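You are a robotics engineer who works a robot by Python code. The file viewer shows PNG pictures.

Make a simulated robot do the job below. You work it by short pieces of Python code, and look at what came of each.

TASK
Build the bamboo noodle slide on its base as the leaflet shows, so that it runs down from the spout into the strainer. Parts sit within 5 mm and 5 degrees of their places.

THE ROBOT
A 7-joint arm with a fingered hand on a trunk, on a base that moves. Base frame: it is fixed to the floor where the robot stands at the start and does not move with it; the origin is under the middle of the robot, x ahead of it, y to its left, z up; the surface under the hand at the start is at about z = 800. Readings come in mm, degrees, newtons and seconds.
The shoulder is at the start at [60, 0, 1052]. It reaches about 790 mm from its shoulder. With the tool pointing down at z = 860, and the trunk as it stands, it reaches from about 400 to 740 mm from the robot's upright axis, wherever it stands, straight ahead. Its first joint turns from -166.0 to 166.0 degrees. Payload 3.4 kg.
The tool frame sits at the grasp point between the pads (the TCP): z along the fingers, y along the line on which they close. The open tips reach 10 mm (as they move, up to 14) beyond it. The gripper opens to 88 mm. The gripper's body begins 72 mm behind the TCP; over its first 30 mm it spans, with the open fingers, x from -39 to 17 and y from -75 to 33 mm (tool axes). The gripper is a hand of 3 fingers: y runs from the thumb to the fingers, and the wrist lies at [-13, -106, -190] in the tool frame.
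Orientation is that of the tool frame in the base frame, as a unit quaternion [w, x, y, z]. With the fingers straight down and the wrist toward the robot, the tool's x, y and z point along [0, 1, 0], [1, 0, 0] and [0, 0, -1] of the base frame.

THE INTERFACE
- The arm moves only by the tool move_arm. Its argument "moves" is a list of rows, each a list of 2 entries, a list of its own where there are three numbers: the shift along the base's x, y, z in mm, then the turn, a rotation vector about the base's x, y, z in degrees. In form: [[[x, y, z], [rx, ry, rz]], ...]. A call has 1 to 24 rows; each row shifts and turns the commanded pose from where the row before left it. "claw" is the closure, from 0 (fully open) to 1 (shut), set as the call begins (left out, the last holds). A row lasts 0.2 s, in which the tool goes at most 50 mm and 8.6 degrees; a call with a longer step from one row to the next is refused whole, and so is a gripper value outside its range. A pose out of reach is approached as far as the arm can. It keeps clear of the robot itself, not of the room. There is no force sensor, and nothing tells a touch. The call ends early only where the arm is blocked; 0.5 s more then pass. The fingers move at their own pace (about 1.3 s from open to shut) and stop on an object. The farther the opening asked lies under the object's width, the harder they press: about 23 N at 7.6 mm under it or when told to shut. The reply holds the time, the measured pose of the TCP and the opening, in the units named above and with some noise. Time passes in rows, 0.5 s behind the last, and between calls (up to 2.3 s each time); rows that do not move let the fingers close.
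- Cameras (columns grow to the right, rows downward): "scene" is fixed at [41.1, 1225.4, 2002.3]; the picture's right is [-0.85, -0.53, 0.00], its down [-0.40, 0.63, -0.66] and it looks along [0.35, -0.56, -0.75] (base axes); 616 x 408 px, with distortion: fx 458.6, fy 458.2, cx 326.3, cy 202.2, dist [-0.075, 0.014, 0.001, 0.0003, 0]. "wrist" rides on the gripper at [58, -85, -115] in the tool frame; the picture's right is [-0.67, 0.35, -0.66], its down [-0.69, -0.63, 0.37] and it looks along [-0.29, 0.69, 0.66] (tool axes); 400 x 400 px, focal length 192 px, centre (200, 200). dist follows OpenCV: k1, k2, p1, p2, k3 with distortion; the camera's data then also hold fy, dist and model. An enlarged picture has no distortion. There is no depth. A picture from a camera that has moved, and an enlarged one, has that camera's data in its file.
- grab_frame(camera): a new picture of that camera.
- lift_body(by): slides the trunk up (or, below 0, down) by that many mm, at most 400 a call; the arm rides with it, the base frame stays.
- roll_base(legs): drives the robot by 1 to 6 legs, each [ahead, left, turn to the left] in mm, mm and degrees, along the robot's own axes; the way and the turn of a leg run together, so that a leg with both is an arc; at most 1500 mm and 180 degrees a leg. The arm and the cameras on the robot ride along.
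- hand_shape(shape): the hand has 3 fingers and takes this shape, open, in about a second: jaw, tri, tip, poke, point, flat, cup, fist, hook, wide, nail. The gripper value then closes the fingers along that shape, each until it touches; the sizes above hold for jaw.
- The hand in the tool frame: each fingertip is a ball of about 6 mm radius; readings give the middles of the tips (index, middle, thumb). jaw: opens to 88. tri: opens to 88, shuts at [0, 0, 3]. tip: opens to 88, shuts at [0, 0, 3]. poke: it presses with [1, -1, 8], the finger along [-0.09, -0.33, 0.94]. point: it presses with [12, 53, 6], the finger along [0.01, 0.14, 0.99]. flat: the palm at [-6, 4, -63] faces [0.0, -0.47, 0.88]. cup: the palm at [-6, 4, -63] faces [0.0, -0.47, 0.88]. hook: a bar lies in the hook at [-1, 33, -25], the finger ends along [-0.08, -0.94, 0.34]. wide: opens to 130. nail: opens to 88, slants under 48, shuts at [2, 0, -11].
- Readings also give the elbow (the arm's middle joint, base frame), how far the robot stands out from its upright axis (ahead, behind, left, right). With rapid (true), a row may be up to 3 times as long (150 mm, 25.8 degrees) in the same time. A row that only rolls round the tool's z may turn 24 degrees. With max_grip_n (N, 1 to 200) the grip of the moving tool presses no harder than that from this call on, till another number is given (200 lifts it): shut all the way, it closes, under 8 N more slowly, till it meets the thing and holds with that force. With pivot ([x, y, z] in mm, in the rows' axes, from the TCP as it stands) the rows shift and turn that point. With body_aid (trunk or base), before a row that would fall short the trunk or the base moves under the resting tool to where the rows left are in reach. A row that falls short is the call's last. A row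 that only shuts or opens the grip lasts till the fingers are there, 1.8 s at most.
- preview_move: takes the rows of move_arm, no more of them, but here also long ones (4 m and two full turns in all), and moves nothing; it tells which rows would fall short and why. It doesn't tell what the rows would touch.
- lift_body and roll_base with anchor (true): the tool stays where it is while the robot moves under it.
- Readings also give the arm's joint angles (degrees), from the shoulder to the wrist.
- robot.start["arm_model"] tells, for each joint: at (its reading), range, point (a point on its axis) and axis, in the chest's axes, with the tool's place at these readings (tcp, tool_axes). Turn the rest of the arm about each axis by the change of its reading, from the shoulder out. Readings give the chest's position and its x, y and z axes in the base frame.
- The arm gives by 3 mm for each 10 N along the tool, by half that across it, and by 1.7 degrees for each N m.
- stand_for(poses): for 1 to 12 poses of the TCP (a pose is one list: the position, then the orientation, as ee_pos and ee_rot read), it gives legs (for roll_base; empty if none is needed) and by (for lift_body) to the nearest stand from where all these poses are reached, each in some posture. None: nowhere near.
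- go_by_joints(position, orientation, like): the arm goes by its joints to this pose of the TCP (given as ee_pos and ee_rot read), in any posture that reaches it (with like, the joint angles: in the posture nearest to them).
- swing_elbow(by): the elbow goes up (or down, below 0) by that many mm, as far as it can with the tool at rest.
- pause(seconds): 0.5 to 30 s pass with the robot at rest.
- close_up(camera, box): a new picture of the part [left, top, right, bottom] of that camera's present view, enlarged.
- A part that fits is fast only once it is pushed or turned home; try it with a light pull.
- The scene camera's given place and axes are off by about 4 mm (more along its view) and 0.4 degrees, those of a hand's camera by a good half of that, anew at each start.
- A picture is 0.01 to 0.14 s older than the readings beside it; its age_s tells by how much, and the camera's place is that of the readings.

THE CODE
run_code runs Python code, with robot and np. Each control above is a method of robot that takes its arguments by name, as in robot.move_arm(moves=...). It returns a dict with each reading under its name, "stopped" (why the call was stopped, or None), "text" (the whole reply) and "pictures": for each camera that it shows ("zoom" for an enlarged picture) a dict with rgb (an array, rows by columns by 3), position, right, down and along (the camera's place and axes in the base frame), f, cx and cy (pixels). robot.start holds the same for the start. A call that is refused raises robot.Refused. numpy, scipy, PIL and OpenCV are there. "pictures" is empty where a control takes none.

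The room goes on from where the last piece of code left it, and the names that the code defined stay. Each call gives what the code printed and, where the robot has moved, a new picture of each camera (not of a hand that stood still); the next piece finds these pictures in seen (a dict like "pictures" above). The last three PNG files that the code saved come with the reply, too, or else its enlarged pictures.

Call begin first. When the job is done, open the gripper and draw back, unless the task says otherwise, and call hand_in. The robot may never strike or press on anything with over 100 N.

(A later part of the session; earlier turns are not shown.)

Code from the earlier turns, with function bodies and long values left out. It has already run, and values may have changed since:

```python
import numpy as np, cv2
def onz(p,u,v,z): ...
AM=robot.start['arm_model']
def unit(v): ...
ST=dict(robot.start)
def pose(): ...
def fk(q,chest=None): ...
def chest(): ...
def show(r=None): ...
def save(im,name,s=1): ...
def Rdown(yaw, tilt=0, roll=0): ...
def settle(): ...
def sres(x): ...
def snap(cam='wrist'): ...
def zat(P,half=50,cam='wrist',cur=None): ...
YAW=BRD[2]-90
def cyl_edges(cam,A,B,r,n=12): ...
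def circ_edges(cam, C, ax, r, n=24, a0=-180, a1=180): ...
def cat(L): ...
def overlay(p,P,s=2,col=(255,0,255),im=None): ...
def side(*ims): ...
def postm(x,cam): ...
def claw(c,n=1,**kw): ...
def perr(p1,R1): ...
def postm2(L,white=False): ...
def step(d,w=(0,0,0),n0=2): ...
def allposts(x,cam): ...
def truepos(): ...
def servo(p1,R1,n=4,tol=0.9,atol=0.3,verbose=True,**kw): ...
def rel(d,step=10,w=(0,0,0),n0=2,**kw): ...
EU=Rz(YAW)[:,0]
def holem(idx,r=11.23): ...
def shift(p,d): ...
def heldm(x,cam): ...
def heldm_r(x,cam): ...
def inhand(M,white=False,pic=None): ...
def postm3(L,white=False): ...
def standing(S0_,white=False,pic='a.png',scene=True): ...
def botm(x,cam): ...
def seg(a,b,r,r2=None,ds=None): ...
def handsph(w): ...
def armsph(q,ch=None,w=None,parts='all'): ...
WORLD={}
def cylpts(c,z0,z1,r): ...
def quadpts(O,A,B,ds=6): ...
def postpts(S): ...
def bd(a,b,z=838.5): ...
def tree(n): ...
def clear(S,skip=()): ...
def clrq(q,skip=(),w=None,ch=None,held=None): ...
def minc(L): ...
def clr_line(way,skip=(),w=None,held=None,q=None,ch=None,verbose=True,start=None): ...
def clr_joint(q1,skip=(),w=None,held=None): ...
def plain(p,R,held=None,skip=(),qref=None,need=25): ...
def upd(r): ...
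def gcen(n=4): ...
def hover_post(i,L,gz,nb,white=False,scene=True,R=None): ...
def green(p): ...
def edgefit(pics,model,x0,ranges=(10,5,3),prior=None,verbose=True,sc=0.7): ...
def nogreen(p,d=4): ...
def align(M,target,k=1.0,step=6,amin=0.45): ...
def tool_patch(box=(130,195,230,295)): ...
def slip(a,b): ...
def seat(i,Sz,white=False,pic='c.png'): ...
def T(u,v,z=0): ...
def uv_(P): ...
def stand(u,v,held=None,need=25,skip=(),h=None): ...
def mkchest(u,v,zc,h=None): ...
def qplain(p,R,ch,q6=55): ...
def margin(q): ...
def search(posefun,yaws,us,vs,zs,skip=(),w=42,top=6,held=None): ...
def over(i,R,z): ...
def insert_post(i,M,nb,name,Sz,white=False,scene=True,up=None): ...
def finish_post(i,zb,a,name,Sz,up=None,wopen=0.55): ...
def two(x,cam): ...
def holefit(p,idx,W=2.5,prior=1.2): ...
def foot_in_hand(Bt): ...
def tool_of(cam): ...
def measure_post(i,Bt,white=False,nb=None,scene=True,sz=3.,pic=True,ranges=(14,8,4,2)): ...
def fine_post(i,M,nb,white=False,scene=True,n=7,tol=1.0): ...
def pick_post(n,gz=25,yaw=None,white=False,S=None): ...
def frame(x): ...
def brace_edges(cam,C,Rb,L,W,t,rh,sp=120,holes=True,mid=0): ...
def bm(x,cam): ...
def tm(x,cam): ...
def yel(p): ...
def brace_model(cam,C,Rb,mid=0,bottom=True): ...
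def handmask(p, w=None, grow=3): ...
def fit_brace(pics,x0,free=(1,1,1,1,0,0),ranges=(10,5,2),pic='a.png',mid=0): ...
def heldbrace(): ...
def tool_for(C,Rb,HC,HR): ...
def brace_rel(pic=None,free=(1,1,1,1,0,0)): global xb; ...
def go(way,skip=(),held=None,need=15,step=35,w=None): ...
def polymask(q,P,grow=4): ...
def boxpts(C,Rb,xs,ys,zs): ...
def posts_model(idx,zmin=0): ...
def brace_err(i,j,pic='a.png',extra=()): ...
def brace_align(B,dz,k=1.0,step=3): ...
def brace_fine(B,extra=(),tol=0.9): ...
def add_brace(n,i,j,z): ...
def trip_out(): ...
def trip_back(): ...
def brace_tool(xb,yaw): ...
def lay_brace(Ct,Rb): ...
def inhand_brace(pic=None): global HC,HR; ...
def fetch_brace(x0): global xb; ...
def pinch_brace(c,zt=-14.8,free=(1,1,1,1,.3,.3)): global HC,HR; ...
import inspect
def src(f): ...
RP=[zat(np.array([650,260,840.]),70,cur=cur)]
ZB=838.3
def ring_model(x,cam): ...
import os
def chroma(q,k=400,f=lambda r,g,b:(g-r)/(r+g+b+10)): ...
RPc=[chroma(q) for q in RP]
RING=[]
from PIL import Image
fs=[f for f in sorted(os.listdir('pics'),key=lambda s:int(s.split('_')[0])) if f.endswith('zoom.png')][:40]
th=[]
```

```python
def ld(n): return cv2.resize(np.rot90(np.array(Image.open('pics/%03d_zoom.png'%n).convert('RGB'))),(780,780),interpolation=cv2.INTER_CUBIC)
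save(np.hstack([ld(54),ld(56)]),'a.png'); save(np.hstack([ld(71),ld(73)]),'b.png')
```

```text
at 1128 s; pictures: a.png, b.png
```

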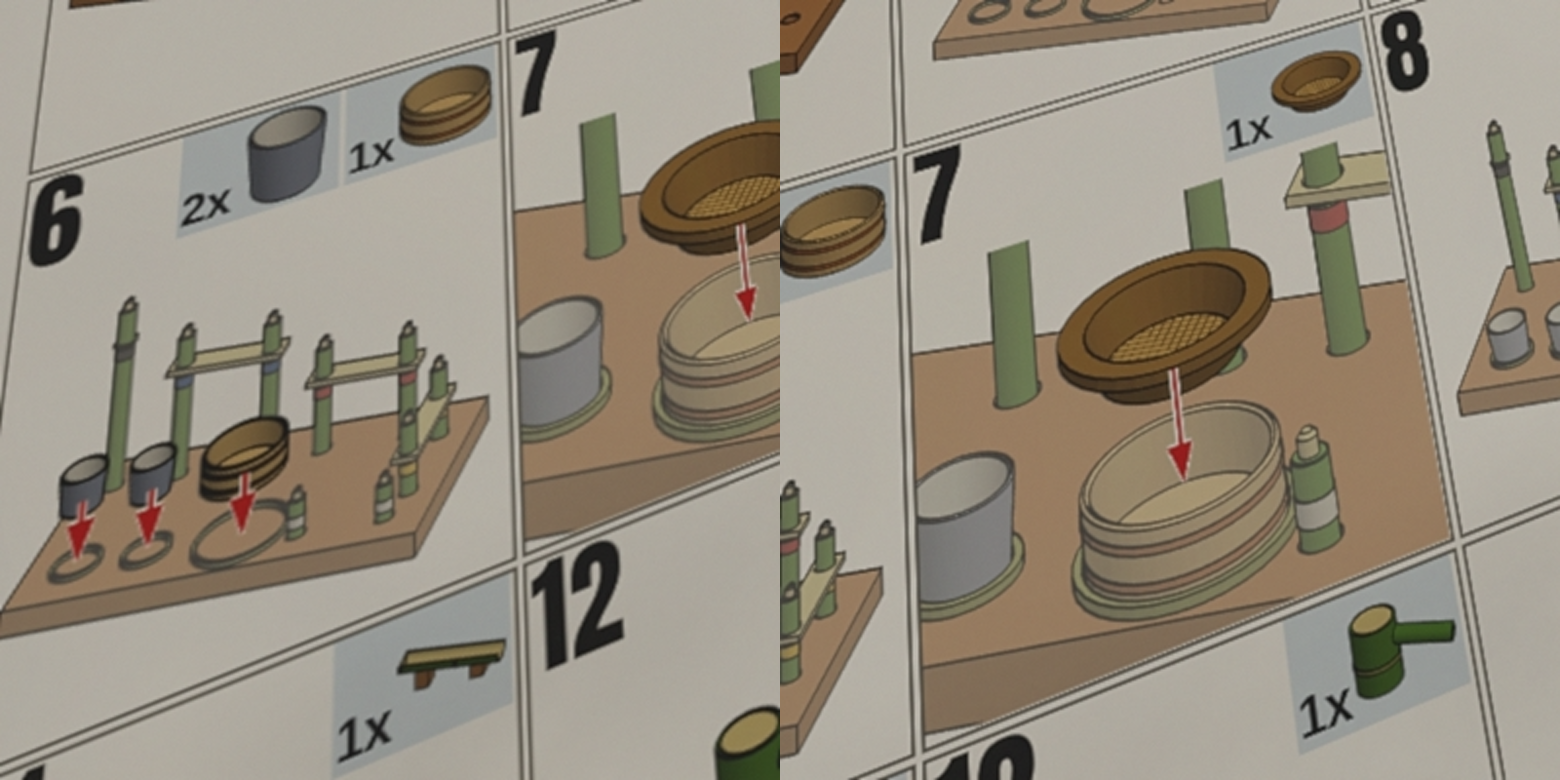

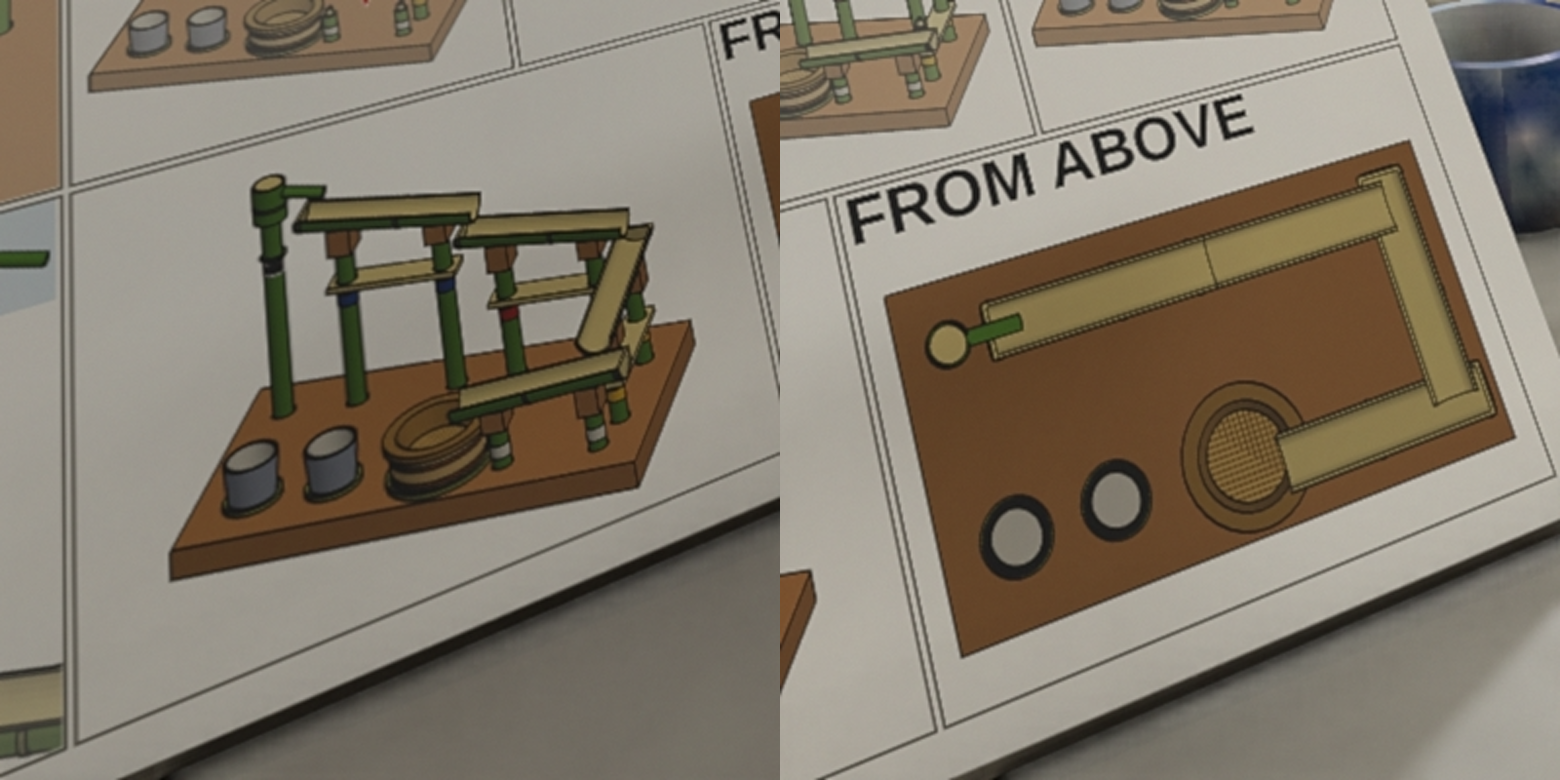

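```python
upd(robot.hand_shape(shape='jaw'))
go([(T(70,150,1200),Rdown(YAW))],w=88,step=30)
stand(-500,-230); show(); print(uv_(pose()[0]))
go([(T(0,-330,1020),Rdown(YAW))],w=88,step=30); show()
cur=snap()
PC1=[zat(np.array([405,20,830.]),45,cur=cur),zat(np.array([405,20,830.]),22,cam='scene')]
PT=[zat(np.array([415,-190,830.]),70,cur=cur),zat(np.array([415,-190,830.]),25,cam='scene')]
PS=[zat(np.array([585,-5,830.]),35,cur=cur),zat(np.array([585,-5,830.]),22,cam='scene')]
def big(q,s=1.5): return cv2.resize(q['rgb'],None,fx=s,fy=s,interpolation=cv2.INTER_CUBIC)
save(side(*[big(q) for q in PC1]),'a.png');save(side(*[big(q) for q in PT]),'b.png');save(side(*[big(q) for q in PS]),'c.png')
```

```text
clearance {'arm': (217.9, 'black'), 'hand': (108.3, 'blueR')} ik err 0.0 q [ 17.  17.   1.  54.  10.  73. -16.]
roll {'arm': (222.1, 'black'), 'hand': (73.5, 'black')}
base [-82.7  -8.2 -10. ] None
t 1132.9 p [ 434.7 -198.5 1200.9] z [ 0.003  0.005 -1.   ] y [ 0.983 -0.182  0.002] grip 87.5 q [17.2, 17.0, 0.9, 53.8, 10.0, 73.4, -15.7] stopped None
[  36.963 -329.777]
clearance {'arm': (301.7, 'black'), 'hand': (177.9, 'rack')} ik err 0.0 q [ 20.   4.   1. 104.  19.  38. -30.]
t 1134.9 p [ 397.8 -194.6 1020.8] z [-0.002 -0.001 -1.   ] y [ 0.987 -0.163 -0.001] grip 87.5 q [19.4, 3.9, 0.9, 104.2, 18.5, 38.0, -30.4] stopped None
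at 1135 s; pictures: scene, wrist, a.png, b.png, c.png
```

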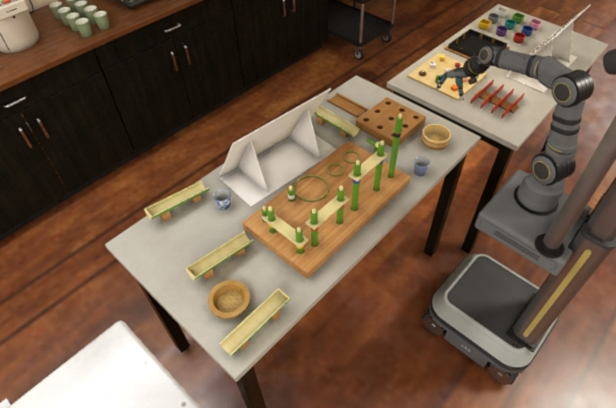

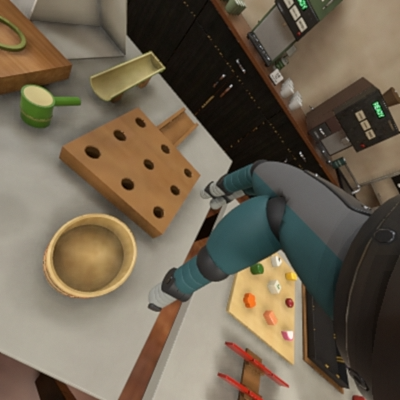

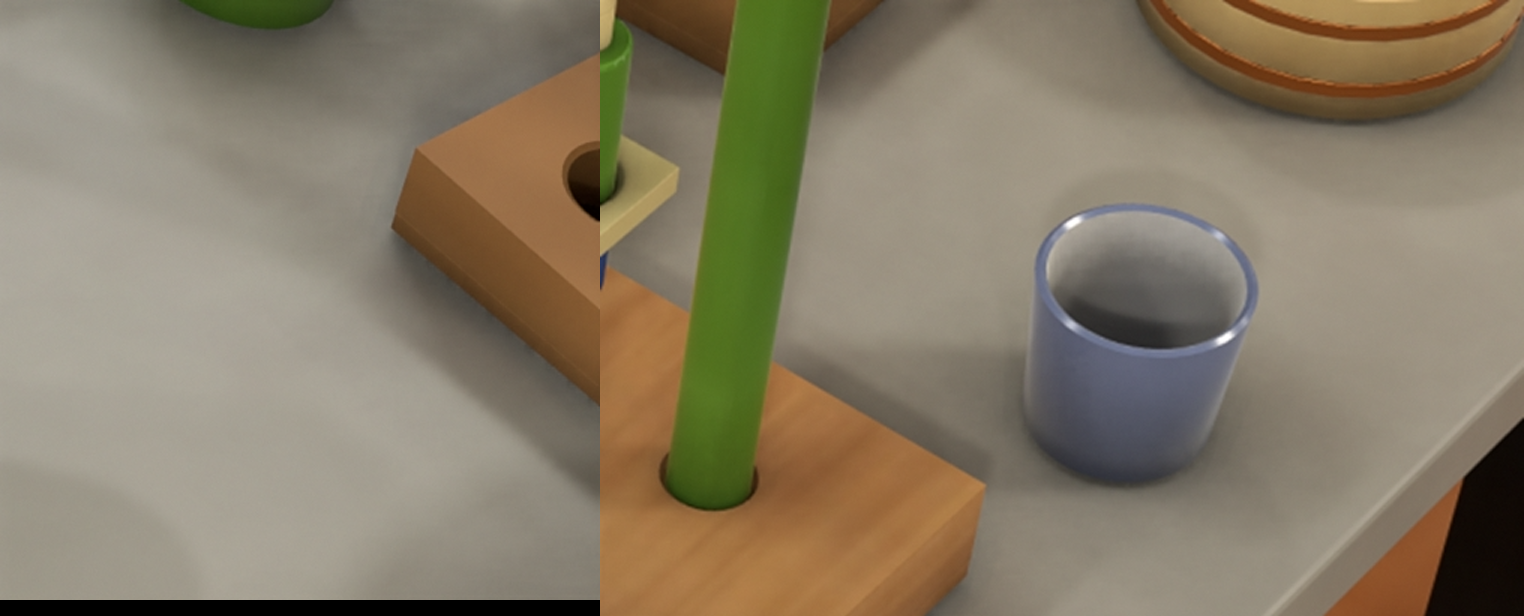

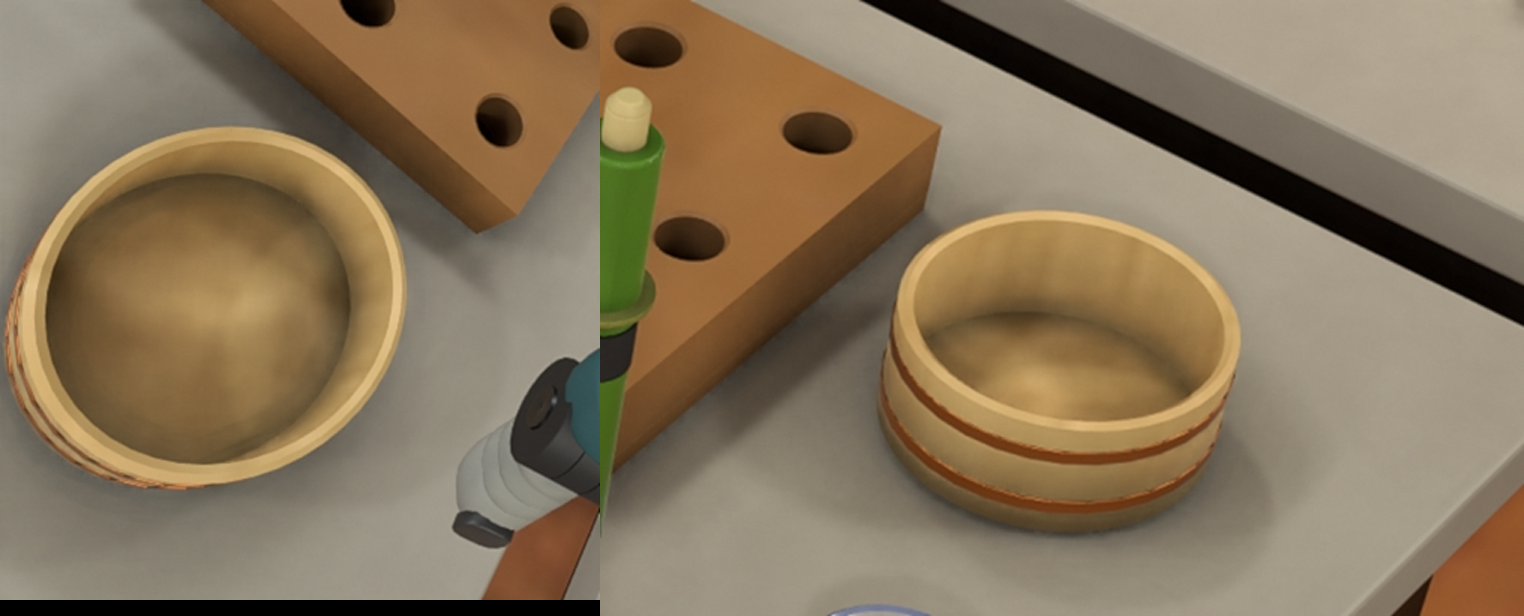

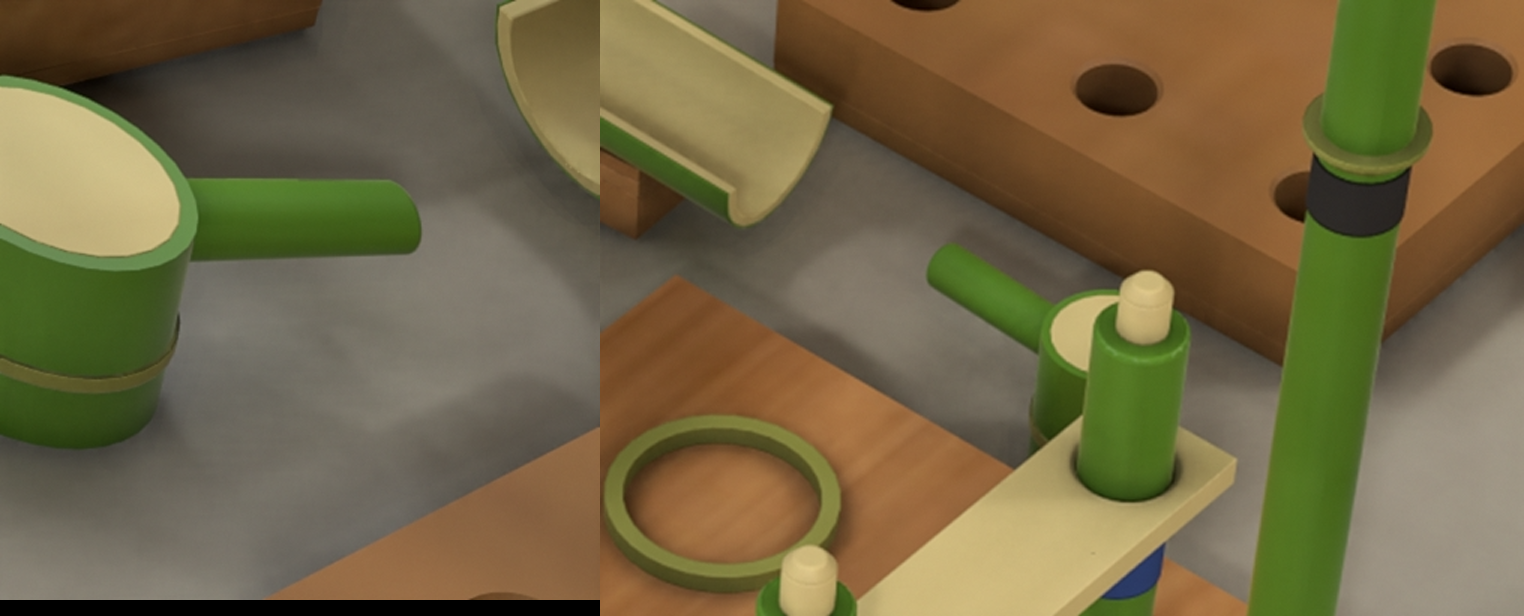

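```python
ZT=801.5; UP=np.array([0,0,1.])
def vessel(cam,C,ax,rb,rt,h,t,inner=True):
    ax=unit(ax); L=[circ_edges(cam,C+ax*h,ax,rt,28),circ_edges(cam,C,ax,rb,14,-65,65)]
    if inner: L.append(circ_edges(cam,C+ax*h,ax,rt-t,28))
    for f in np.linspace(.15,.85,5):
        P,Tn=cyl_edges(cam,C+ax*h*f,C+ax*(h*f+.01),rb+(rt-rb)*f,1); L.append((P,Tn))
    return cat(L)
vm=lambda x,cam:vessel(cam,np.r_[x[:2],ZT],UP,*x[2:6])
def guess(q,uv,z,s=1.5): return onz(q,np.array(uv)/s,z)
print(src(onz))
print(guess(PC1[1],[1146-600,280],ZT+50), guess(PT[1],[1068-600,320],ZT+50), guess(PT[0],[213,307],ZT+50), guess(PS[0],[70,170],ZT+50))
```

```text
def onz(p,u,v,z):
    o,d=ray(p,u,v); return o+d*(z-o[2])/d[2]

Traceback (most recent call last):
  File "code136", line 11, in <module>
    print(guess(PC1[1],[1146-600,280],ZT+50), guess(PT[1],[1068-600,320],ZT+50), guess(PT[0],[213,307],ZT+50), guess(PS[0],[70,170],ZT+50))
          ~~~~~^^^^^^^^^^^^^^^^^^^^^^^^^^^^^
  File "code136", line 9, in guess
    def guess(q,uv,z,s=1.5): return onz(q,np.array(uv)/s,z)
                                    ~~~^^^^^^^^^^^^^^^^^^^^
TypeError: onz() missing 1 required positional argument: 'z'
at 1135 s; pictures: none, as the robot has not moved
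```

```python
def guess(q,uv,z,s=1.5): return onz(q,uv[0]/s,uv[1]/s,z)
g1=guess(PC1[1],[1146-600,280],ZT+50); g2=guess(PT[1],[1068-600,320],ZT+50); print(g1,g2, guess(PT[0],[213,307],ZT+50), guess(PS[0],[70,170],ZT+50))
xc1=edgefit(PC1[1:],vm,np.r_[g1[:2],24,27,50,3],ranges=(14,8,4,2),prior=[10,10,5,5,10,1])
xt=edgefit(PT,vm,np.r_[g2[:2],52,54,45,5],ranges=(14,8,4,2),prior=[10,10,5,5,10,1])
save(overlay(PC1[1],vm(xc1,PC1[1])[0],1.5),'a.png'); save(side(*[overlay(q,vm(xt,q)[0],1.5) for q in PT]),'b.png')
```

```text
[383.689  19.605 851.5  ] [ 403.157 -161.788  851.5  ] [ 395.421 -163.518  851.5  ] [559.157  21.326 851.5  ]
fit [383.14  21.08  25.8   26.09  51.68   0.07] med 0.11 inl 0.96 n 80
fit [ 406.44 -166.32   53.04   52.57   47.29    0.61] med 0.76 inl 0.59 n 159
at 1135 s; pictures: a.png, b.png
```

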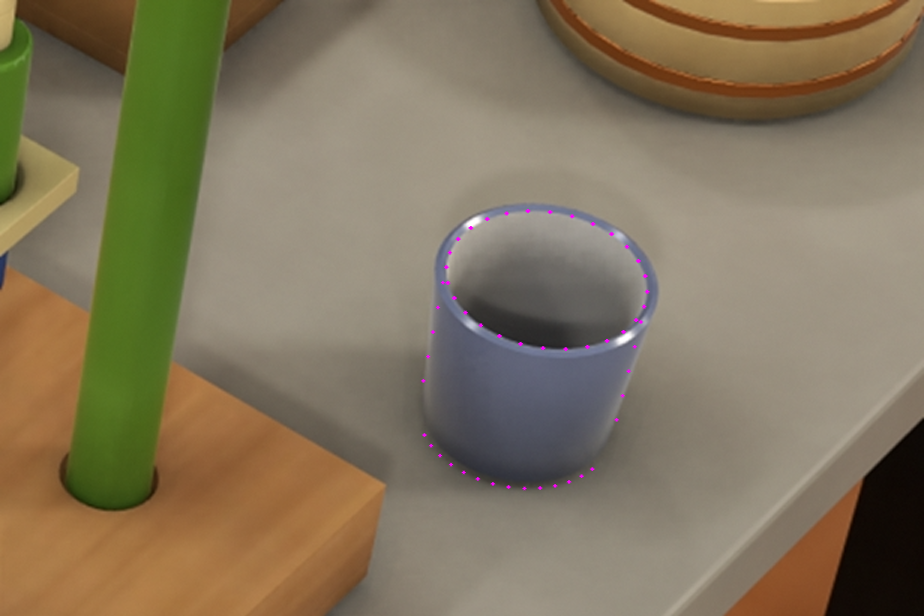

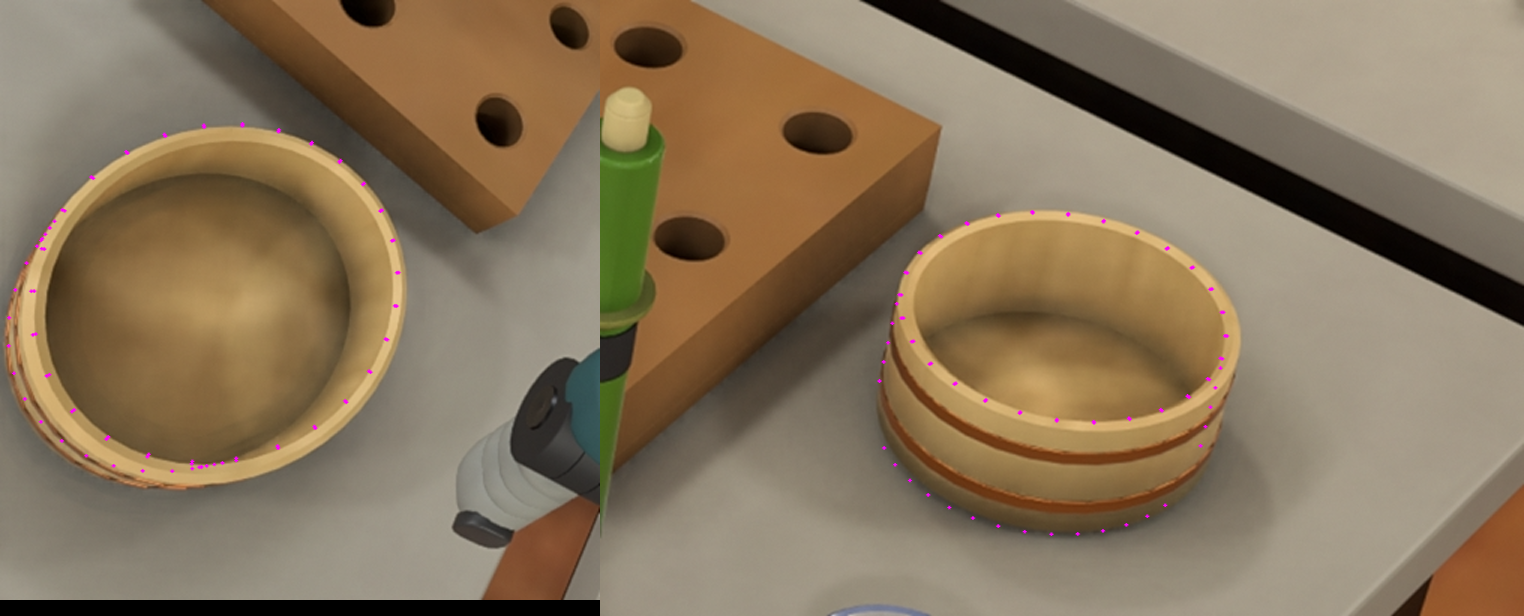

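```python
def vsil(cam,C,ax,rb,rt,h,t,inner=False):
    ax=unit(ax); L=[circ_edges(cam,C+ax*h,ax,rt,24,85,275),circ_edges(cam,C,ax,rb,14,-65,65)]
    if inner: L=[circ_edges(cam,C+ax*h,ax,rt-t,28)]
    else:
      for f in np.linspace(.15,.85,5):
        P,Tn=cyl_edges(cam,C+ax*h*f,C+ax*(h*f+.01),rb+(rt-rb)*f,1); L.append((P,Tn))
    return cat(L)
warm=lambda q:chroma(q,300,lambda r,g,b:(r-b)/(r+g+b+10))
vs=lambda x,cam:vsil(cam,np.r_[x[:2],ZT],UP,*x[2:6])
ys=[edgefit([warm(q)],vs,np.r_[xt[:2],53,54,46,5],ranges=(14,8,4,2),prior=[10,10,2,2,3,1]) for q in PT]
save(side(*[overlay(q,vs(y,q)[0],1.5) for q,y in zip(PT,ys)]),'b.png')
xt=edgefit([warm(q) for q in PT],vs,np.r_[xt[:2],53,54,46,5],ranges=(14,8,4,2),prior=[10,10,5,5,5,1])
cool=lambda q:chroma(q,500,lambda r,g,b:(r-b)/(r+g+b+10))
xc1=edgefit([cool(PC1[1])],vs,np.r_[xc1[:2],24,28,52,2],ranges=(8,4,2),prior=[10,10,5,5,10,1])
save(overlay(PC1[1],vs(xc1,PC1[1])[0],1.5),'a.png')
```

```text
fit [ 405.29 -169.09   55.76   56.28   42.4     5.  ] med 0.43 inl 0.85 n 47
fit [ 405.57 -170.69   55.05   55.61   43.11    5.  ] med 0.03 inl 0.96 n 48
fit [ 405.06 -168.99   55.13   55.7    44.33    5.  ] med 0.45 inl 0.69 n 96
fit [383.69  19.28  25.2   28.82  49.91   2.  ] med 0.05 inl 1.00 n 48
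at 1135 s; pictures: b.png, a.png
```

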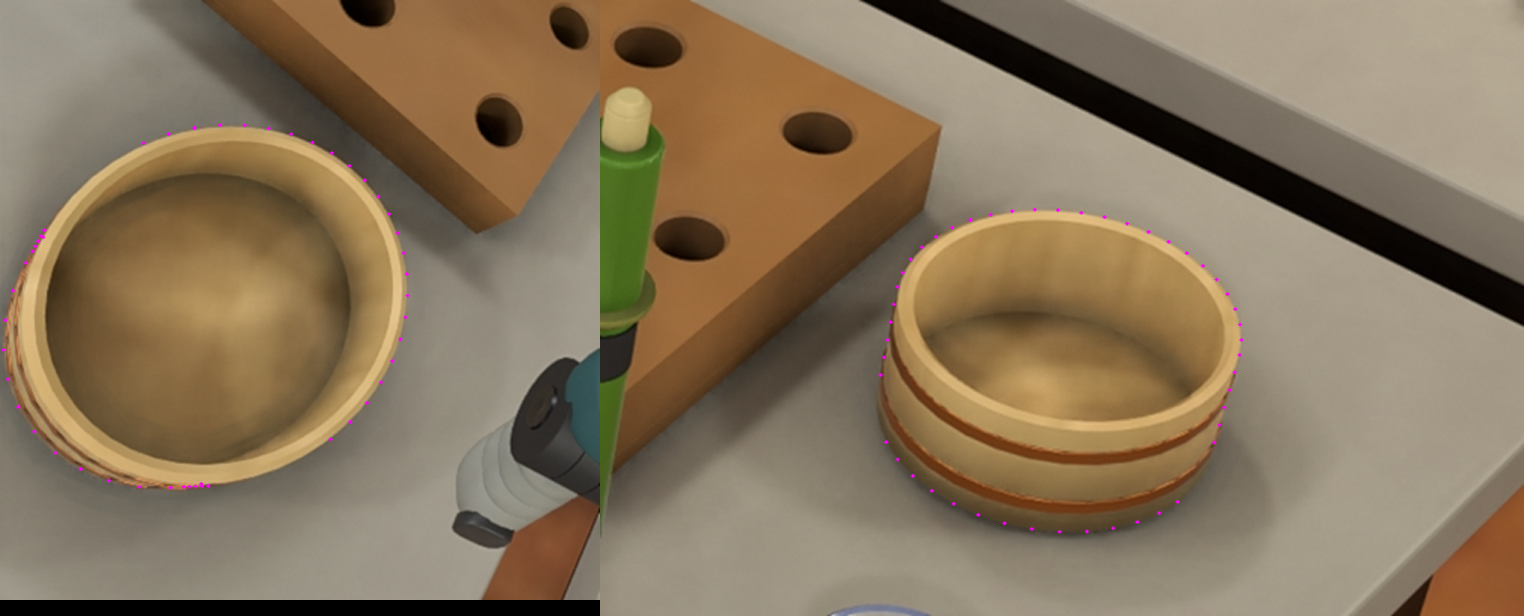

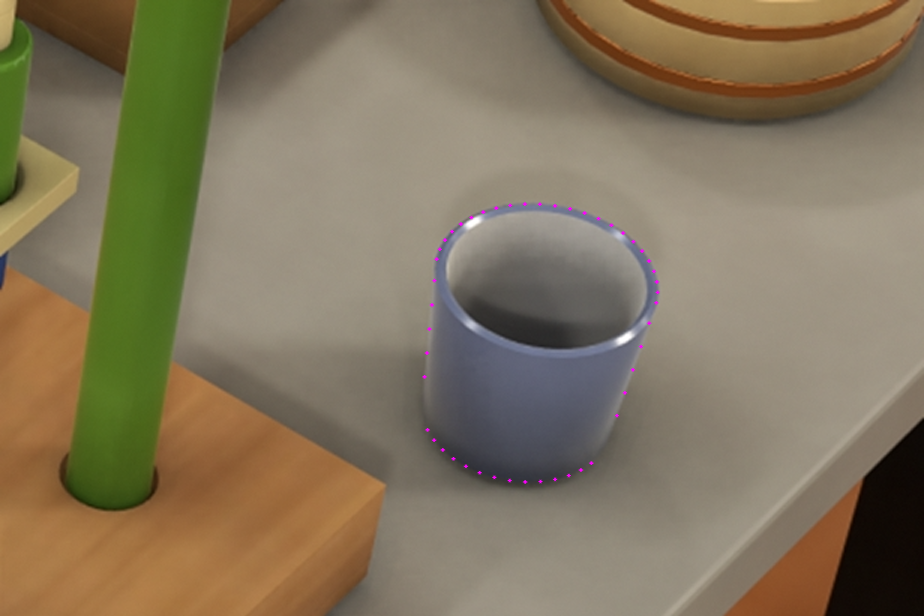

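```python
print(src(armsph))
WORLD['tub']=cylpts(xt,ZT,ZT+44,56); WORLD['cup1']=cylpts(xc1,ZT,ZT+50,29)
WORLD['spout']=np.vstack([cylpts((561,18),ZT,ZT+56,20),seg(np.array([561,18,845.]),np.array([561,18,845.])+EU*68,7)[:,:3]])
for r in (0,1):
    print('ring',r)
    o=search(lambda y:(np.r_[RING[r][:2],870],Rdown(y)),[YAW+a for a in (-90,-60,-30,0,30,60,90)],[-440,-380],[-250,-150,-50,50,150,250,350],[1017,1150],w=70,top=5)
```

```text
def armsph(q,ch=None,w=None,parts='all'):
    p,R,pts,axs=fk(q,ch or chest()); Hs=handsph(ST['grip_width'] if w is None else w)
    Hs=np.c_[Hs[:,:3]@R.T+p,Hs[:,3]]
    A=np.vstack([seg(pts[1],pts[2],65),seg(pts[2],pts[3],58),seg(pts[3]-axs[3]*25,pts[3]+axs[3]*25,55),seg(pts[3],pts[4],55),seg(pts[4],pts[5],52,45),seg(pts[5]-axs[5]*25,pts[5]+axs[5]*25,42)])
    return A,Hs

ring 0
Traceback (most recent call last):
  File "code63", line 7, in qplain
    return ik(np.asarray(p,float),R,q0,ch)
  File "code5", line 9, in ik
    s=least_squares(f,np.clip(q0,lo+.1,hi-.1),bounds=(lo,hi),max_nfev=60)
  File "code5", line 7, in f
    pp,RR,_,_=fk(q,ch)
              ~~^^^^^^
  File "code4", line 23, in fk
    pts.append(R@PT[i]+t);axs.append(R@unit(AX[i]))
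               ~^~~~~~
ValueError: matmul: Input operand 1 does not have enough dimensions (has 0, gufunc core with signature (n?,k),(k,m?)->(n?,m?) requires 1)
at 1135 s; pictures: none, as the robot has not moved
```

```python
PTUB=PT
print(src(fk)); print(robot.start['arm_model'])
import linecache
mine={'PT','PS','RP','RPc','PC1','UP','ZB','ZT','vs','vm','big','th','fs','warm','cool','RING','ys','g1','g2','xt','xc1','ld','guess','vessel','chroma','src','C','R0','Rb','Cb','pt','Rt','em'}
def names(c):
    s=set(c.co_names)
    for k in c.co_consts:
        if hasattr(k,'co_names'): s|=names(k)
    return s
for k,f in list(globals().items()):
    if inspect.isfunction(f) and f.__code__.co_filename.startswith('code'):
        n=int(f.__code__.co_filename[4:]); s=names(f.__code__)&mine
        if s and n<112: print(k,n,s)
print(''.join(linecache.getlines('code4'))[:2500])
```

```text
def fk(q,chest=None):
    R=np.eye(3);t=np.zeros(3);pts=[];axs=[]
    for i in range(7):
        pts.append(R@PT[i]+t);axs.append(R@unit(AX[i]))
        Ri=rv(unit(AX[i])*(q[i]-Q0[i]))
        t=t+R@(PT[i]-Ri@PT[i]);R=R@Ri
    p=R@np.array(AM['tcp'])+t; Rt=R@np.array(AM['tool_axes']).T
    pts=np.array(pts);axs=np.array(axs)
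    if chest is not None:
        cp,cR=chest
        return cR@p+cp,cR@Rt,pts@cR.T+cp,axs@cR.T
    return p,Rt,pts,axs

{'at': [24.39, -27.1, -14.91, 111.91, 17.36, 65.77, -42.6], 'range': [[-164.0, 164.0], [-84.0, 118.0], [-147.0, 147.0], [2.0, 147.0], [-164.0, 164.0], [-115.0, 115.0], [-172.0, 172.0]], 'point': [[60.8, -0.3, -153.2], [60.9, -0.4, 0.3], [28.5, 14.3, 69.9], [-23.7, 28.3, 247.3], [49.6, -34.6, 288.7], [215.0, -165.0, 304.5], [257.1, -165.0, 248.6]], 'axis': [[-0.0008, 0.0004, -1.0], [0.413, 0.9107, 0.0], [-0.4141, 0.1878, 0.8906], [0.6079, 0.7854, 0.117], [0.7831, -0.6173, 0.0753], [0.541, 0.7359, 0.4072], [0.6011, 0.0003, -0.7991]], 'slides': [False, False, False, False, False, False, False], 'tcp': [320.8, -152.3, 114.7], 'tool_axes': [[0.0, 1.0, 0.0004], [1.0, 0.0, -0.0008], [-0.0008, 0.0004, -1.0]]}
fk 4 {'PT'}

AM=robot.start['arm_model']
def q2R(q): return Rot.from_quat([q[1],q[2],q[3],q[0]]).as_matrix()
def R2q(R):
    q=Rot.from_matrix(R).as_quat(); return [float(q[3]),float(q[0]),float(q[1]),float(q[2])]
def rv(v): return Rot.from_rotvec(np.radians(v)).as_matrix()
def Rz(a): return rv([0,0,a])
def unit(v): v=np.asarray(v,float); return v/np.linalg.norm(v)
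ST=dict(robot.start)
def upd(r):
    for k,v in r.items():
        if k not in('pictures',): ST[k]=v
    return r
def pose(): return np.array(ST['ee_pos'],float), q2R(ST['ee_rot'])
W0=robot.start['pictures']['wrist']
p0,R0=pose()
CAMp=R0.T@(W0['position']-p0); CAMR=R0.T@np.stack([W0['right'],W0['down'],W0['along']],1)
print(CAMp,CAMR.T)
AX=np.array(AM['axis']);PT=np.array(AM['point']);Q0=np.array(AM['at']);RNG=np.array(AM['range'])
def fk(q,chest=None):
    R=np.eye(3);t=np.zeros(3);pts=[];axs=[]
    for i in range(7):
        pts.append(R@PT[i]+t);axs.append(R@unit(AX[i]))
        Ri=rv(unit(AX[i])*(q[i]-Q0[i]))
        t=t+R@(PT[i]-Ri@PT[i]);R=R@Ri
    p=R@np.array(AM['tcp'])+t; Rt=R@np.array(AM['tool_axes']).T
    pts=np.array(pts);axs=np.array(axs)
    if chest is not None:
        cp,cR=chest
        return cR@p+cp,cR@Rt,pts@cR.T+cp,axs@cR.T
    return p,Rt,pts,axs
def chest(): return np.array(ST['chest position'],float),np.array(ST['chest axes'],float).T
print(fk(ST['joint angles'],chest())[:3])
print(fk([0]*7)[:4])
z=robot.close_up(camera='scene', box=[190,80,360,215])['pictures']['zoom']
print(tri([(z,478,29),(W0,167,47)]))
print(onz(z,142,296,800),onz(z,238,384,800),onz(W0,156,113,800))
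at 1135 s; pictures: none, as the robot has not moved
```

```python
PT=np.array(AM['point']); print(fk(ST['joint angles'],chest())[0],pose()[0])
used=set()
for k,f in list(globals().items()):
    if inspect.isfunction(f) and f.__code__.co_filename.startswith('code'): used|={n for n in names(f.__code__) if n in globals()}
print(sorted(n for n in used if not inspect.isfunction(globals()[n])))
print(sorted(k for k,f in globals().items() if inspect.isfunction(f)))
for r in (0,1):
    print('ring',r)
    o=search(lambda y:(np.r_[RING[r][:2],870],Rdown(y)),[YAW+a for a in (-90,-60,-30,0,30,60,90)],[-440,-380],[-250,-150,-50,50,150,250,350],[1017,1150],w=70,top=5)
```

```text
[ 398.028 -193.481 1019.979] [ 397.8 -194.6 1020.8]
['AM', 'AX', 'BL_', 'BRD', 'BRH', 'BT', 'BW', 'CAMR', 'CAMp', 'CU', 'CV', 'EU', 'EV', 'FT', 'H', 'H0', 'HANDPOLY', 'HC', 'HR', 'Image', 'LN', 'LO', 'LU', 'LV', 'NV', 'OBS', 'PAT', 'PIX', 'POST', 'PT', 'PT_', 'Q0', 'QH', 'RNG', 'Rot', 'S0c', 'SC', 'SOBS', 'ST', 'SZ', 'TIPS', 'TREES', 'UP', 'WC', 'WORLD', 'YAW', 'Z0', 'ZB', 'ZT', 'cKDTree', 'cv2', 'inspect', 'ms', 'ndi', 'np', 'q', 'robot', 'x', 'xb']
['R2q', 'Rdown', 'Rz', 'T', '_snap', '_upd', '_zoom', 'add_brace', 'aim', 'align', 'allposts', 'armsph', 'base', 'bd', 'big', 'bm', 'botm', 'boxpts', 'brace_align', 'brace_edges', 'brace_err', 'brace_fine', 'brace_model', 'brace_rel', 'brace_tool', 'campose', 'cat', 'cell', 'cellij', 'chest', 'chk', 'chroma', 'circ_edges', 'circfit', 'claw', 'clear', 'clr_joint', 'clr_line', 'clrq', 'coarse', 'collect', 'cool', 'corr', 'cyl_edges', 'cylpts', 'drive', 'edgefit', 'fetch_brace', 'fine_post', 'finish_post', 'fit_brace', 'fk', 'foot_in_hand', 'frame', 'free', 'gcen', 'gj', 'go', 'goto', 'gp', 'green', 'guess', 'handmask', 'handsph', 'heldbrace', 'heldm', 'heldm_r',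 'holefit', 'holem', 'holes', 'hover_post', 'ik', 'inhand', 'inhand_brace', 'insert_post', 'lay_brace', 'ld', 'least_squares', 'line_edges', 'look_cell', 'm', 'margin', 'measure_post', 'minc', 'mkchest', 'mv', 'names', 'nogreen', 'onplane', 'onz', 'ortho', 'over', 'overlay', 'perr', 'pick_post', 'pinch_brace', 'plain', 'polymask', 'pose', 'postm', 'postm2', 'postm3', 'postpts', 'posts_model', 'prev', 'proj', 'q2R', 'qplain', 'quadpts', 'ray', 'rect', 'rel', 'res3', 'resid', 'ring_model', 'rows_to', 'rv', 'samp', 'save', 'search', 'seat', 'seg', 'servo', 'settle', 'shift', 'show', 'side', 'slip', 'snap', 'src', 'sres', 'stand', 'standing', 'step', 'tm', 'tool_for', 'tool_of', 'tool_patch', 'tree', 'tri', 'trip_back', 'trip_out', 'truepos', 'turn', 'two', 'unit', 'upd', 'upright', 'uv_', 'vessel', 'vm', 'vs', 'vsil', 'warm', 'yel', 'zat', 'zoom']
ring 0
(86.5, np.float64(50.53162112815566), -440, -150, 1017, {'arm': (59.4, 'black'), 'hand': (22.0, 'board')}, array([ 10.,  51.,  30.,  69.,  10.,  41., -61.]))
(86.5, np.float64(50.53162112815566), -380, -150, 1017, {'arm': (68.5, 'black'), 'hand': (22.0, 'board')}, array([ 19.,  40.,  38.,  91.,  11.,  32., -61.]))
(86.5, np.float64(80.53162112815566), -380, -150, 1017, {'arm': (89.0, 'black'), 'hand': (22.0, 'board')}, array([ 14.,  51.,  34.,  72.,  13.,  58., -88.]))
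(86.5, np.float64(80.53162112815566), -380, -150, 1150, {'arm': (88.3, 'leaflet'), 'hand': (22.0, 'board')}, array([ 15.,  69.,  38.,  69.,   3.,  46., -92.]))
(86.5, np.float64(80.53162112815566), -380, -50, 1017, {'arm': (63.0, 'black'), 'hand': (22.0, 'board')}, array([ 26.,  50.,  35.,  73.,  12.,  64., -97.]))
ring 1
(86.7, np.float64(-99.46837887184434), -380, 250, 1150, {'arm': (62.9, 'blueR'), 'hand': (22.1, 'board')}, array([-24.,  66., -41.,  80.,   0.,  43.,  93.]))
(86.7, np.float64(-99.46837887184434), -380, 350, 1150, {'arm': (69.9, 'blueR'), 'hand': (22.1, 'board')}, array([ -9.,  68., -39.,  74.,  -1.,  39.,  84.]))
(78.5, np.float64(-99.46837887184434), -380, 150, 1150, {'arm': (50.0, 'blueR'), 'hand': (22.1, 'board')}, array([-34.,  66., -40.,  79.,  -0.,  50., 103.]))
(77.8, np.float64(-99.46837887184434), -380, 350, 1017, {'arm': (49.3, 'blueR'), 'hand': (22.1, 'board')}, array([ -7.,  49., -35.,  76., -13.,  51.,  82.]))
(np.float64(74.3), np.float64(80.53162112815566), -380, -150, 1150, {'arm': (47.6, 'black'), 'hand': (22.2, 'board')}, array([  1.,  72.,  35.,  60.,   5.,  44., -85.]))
at 1135 s; pictures: none, as the robot has not moved
```

```python
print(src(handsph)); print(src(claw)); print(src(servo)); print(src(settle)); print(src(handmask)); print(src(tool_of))
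upd(robot.hand_shape(shape='wide'))
for c in (0.0,0.1,0.2,0.3,0.0): claw(c,2)
```

```text
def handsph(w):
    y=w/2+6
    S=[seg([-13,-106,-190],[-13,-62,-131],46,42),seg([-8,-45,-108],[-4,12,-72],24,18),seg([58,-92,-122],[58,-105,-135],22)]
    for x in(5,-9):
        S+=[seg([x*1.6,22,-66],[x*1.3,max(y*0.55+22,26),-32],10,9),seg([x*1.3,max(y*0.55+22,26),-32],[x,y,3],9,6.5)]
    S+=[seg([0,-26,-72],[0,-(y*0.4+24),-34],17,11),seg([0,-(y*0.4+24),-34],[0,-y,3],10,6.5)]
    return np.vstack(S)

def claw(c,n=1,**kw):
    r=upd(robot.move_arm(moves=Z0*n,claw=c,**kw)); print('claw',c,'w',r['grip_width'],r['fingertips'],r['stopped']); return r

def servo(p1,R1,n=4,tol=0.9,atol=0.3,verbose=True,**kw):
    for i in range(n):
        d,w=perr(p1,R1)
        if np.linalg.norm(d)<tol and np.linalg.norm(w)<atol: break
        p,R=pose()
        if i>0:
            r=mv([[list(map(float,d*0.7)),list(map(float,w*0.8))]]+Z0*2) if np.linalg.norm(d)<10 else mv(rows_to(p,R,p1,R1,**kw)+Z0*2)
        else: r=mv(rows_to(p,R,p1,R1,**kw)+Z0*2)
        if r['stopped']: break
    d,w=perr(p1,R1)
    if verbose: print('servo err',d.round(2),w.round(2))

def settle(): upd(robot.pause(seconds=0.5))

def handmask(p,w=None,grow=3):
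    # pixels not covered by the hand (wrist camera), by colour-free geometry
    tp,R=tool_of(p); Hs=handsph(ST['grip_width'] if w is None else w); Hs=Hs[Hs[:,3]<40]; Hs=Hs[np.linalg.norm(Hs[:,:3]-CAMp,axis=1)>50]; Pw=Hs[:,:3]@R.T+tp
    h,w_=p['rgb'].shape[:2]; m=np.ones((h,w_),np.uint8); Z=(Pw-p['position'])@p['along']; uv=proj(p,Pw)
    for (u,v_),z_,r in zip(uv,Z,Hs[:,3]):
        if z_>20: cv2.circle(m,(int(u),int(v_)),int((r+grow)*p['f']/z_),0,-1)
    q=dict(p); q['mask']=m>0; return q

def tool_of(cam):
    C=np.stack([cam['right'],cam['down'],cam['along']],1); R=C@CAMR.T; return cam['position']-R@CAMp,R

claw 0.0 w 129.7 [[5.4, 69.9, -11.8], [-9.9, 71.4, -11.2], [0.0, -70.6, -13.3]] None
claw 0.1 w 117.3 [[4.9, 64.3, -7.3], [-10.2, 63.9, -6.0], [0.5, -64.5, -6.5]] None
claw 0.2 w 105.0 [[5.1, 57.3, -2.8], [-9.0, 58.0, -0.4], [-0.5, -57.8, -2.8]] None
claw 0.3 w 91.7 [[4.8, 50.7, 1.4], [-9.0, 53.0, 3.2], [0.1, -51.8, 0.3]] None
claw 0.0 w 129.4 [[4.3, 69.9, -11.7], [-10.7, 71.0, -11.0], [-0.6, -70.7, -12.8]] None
at 1141 s; pictures: scene, wrist
```

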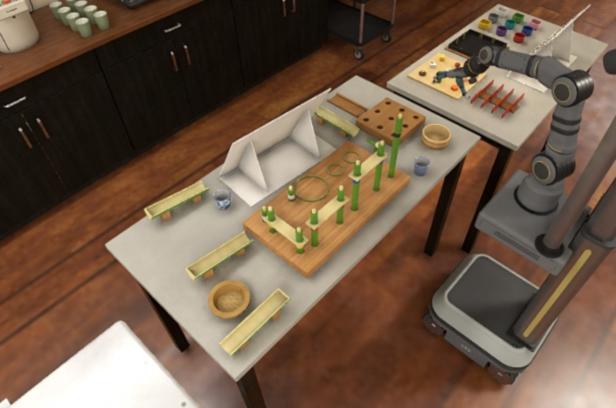

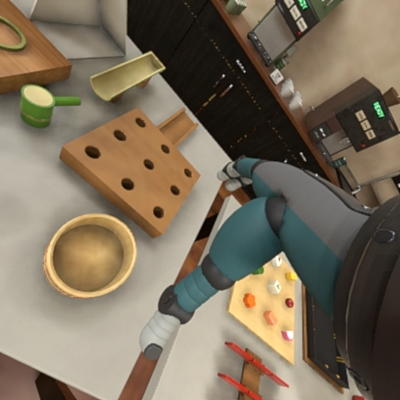

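```python
upd(robot.hand_shape(shape='jaw'))
for s in (1,-1):
    print('side',s)
    o=search(lambda y:(np.r_[RING[2][:2],862]-s*52*Rdown(y)[:,1],Rdown(y)),[YAW+a for a in (-120,-90,-60,-30,0,30,60,90)],[-440,-380],[-150,50,250,350,450,550],[1017,1150,1280],w=25,top=6)
```

```text
side 1
(63.6, np.float64(-69.46837887184434), -380, 350, 1017, {'arm': (35.1, 'redR'), 'hand': (14.0, 'board')}, array([-44.,  37., -50., 106., -10.,  31.,  72.]))
(np.float64(63.0), np.float64(-69.46837887184434), -440, 450, 1150, {'arm': (39.6, 'redR'), 'hand': (14.0, 'board')}, array([-17.,  66., -40.,  82.,   9.,  20.,  56.]))
(np.float64(62.5), np.float64(-69.46837887184434), -440, 350, 1150, {'arm': (36.3, 'redR'), 'hand': (14.0, 'board')}, array([-33.,  66., -43.,  85.,   8.,  25.,  69.]))
(np.float64(62.3), np.float64(-69.46837887184434), -440, 550, 1150, {'arm': (39.2, 'redR'), 'hand': (14.0, 'board')}, array([  1.,  67., -33.,  72.,   6.,  19.,  46.]))
(np.float64(62.3), np.float64(-69.46837887184434), -380, 450, 1017, {'arm': (36.6, 'redR'), 'hand': (14.0, 'board')}, array([-25.,  36., -46., 104.,  -7.,  24.,  57.]))
(np.float64(61.6), np.float64(-69.46837887184434), -380, 350, 1150, {'arm': (39.6, 'redR'), 'hand': (14.0, 'board')}, array([-42.,  62., -48., 103.,  18.,  17.,  61.]))
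side -1
(74.8, np.float64(-69.46837887184434), -440, 350, 1017, {'arm': (48.7, 'redL'), 'hand': (14.2, 'board')}, array([ -8.,  53., -29.,  66., -10.,  42.,  61.]))
(74.8, np.float64(-69.46837887184434), -380, 250, 1017, {'arm': (59.1, 'redL'), 'hand': (14.2, 'board')}, array([-33.,  43., -40.,  91., -12.,  38.,  73.]))
(74.8, np.float64(-69.46837887184434), -380, 350, 1017, {'arm': (63.6, 'redL'), 'hand': (14.2, 'board')}, array([-18.,  43., -37.,  89.,  -9.,  32.,  61.]))
(np.float64(74.8), np.float64(-69.46837887184434), -380, 450, 1017, {'arm': (65.3, 'redL'), 'hand': (14.2, 'board')}, array([  1.,  46., -29.,  80.,  -7.,  30.,  48.]))
(74.7, np.float64(-99.46837887184434), -380, 250, 1017, {'arm': (67.7, 'redL'), 'hand': (14.1, 'board')}, array([-30.,  47., -37.,  82., -12.,  60.,  99.]))
(74.7, np.float64(-99.46837887184434), -380, 250, 1150, {'arm': (87.6, 'redL'), 'hand': (14.1, 'board')}, array([-31.,  67., -40.,  78.,   0.,  48., 101.]))
at 1142 s; pictures: scene, wrist
```

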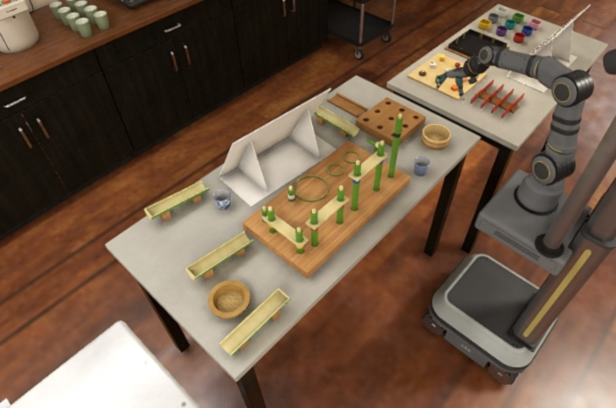

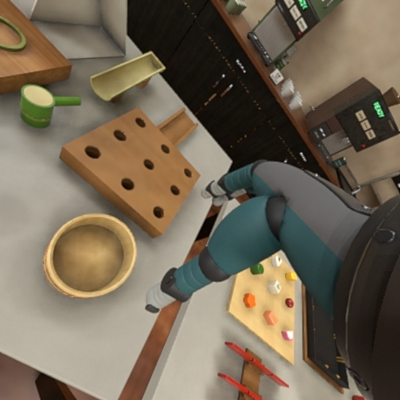

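```python
claw(0.68,2)
Rg=Rdown(YAW-20); Pg=np.r_[xt[:2],ZT+44-20]+52.5*Rg[:,1]
go([(Pg+[0,0,70],Rg)],skip=('tub',),step=25); settle(); show()
cur=snap(); zw=zat(np.r_[xt[:2],830],110,cur=cur); zs=zat(Pg+[0,0,60],30,cam='scene')
y=edgefit([handmask(warm(zw))],vs,np.r_[xt[:2],55.3,55.8,44,5],ranges=(8,4,2),prior=[10,10,1,1,2,1])
save(side(overlay(zw,vs(y,zw)[0],1.5),big(zs)),'a.png')
```

```text
claw 0.68 w 28.3 [[5.0, 19.6, 3.2], [-9.0, 19.9, 2.4], [0.1, -20.5, 1.7]] None
clearance {'arm': (194.5, 'tub'), 'hand': (52.1, 'rack')} ik err 0.0 q [ -2.  23. -14. 105.  -2.  17.  12.]
t 1146.1 p [ 451.5 -191.8  895.9] z [ 0.  0. -1.] y [ 0.87  -0.492  0.   ] grip 28.3 q [-1.1, 22.6, -12.4, 104.9, -5.7, 16.6, 15.6] stopped None
fit [ 405.14 -167.65   55.83   56.25   43.82    5.  ] med 0.07 inl 0.95 n 42
at 1146 s; pictures: scene, wrist, a.png
```

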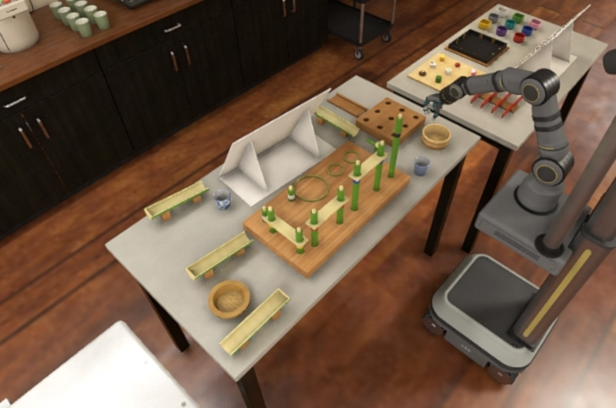

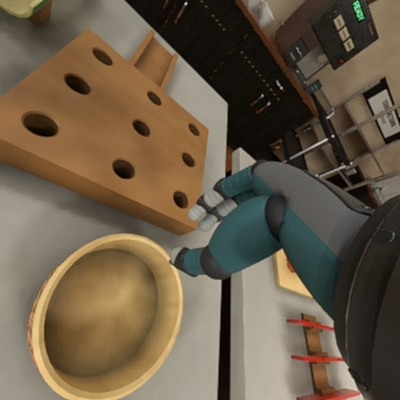

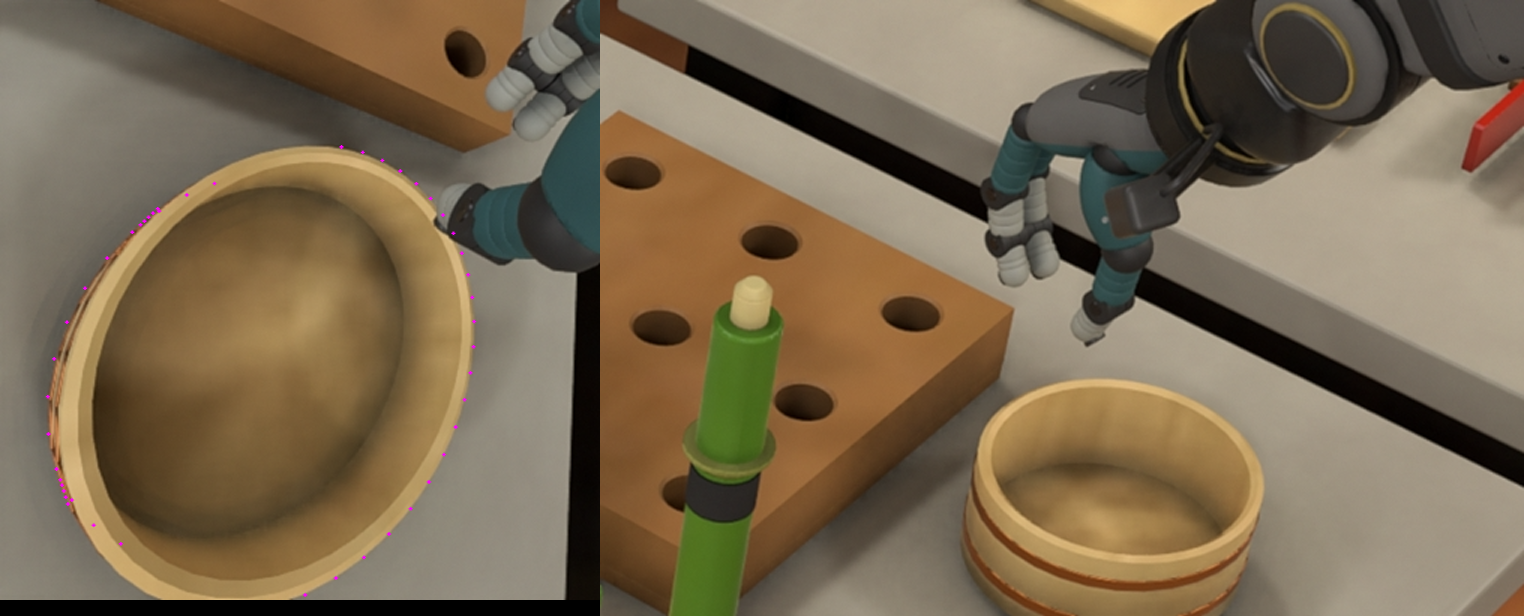

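```python
rel([0,0,30],15)
upd(robot.hand_shape(shape='wide')); claw(0.16,2)
zs1=zat(Pg+[0,0,130],30,cam='scene'); zw1=snap()
save(side(big(zs1),big(zw1)),'a.png')
```

```text
claw 0.16 w 108.7 [[4.9, 60.3, -4.0], [-8.6, 61.2, -3.1], [0.0, -60.5, -4.2]] None
at 1149 s; pictures: scene, wrist, a.png
```

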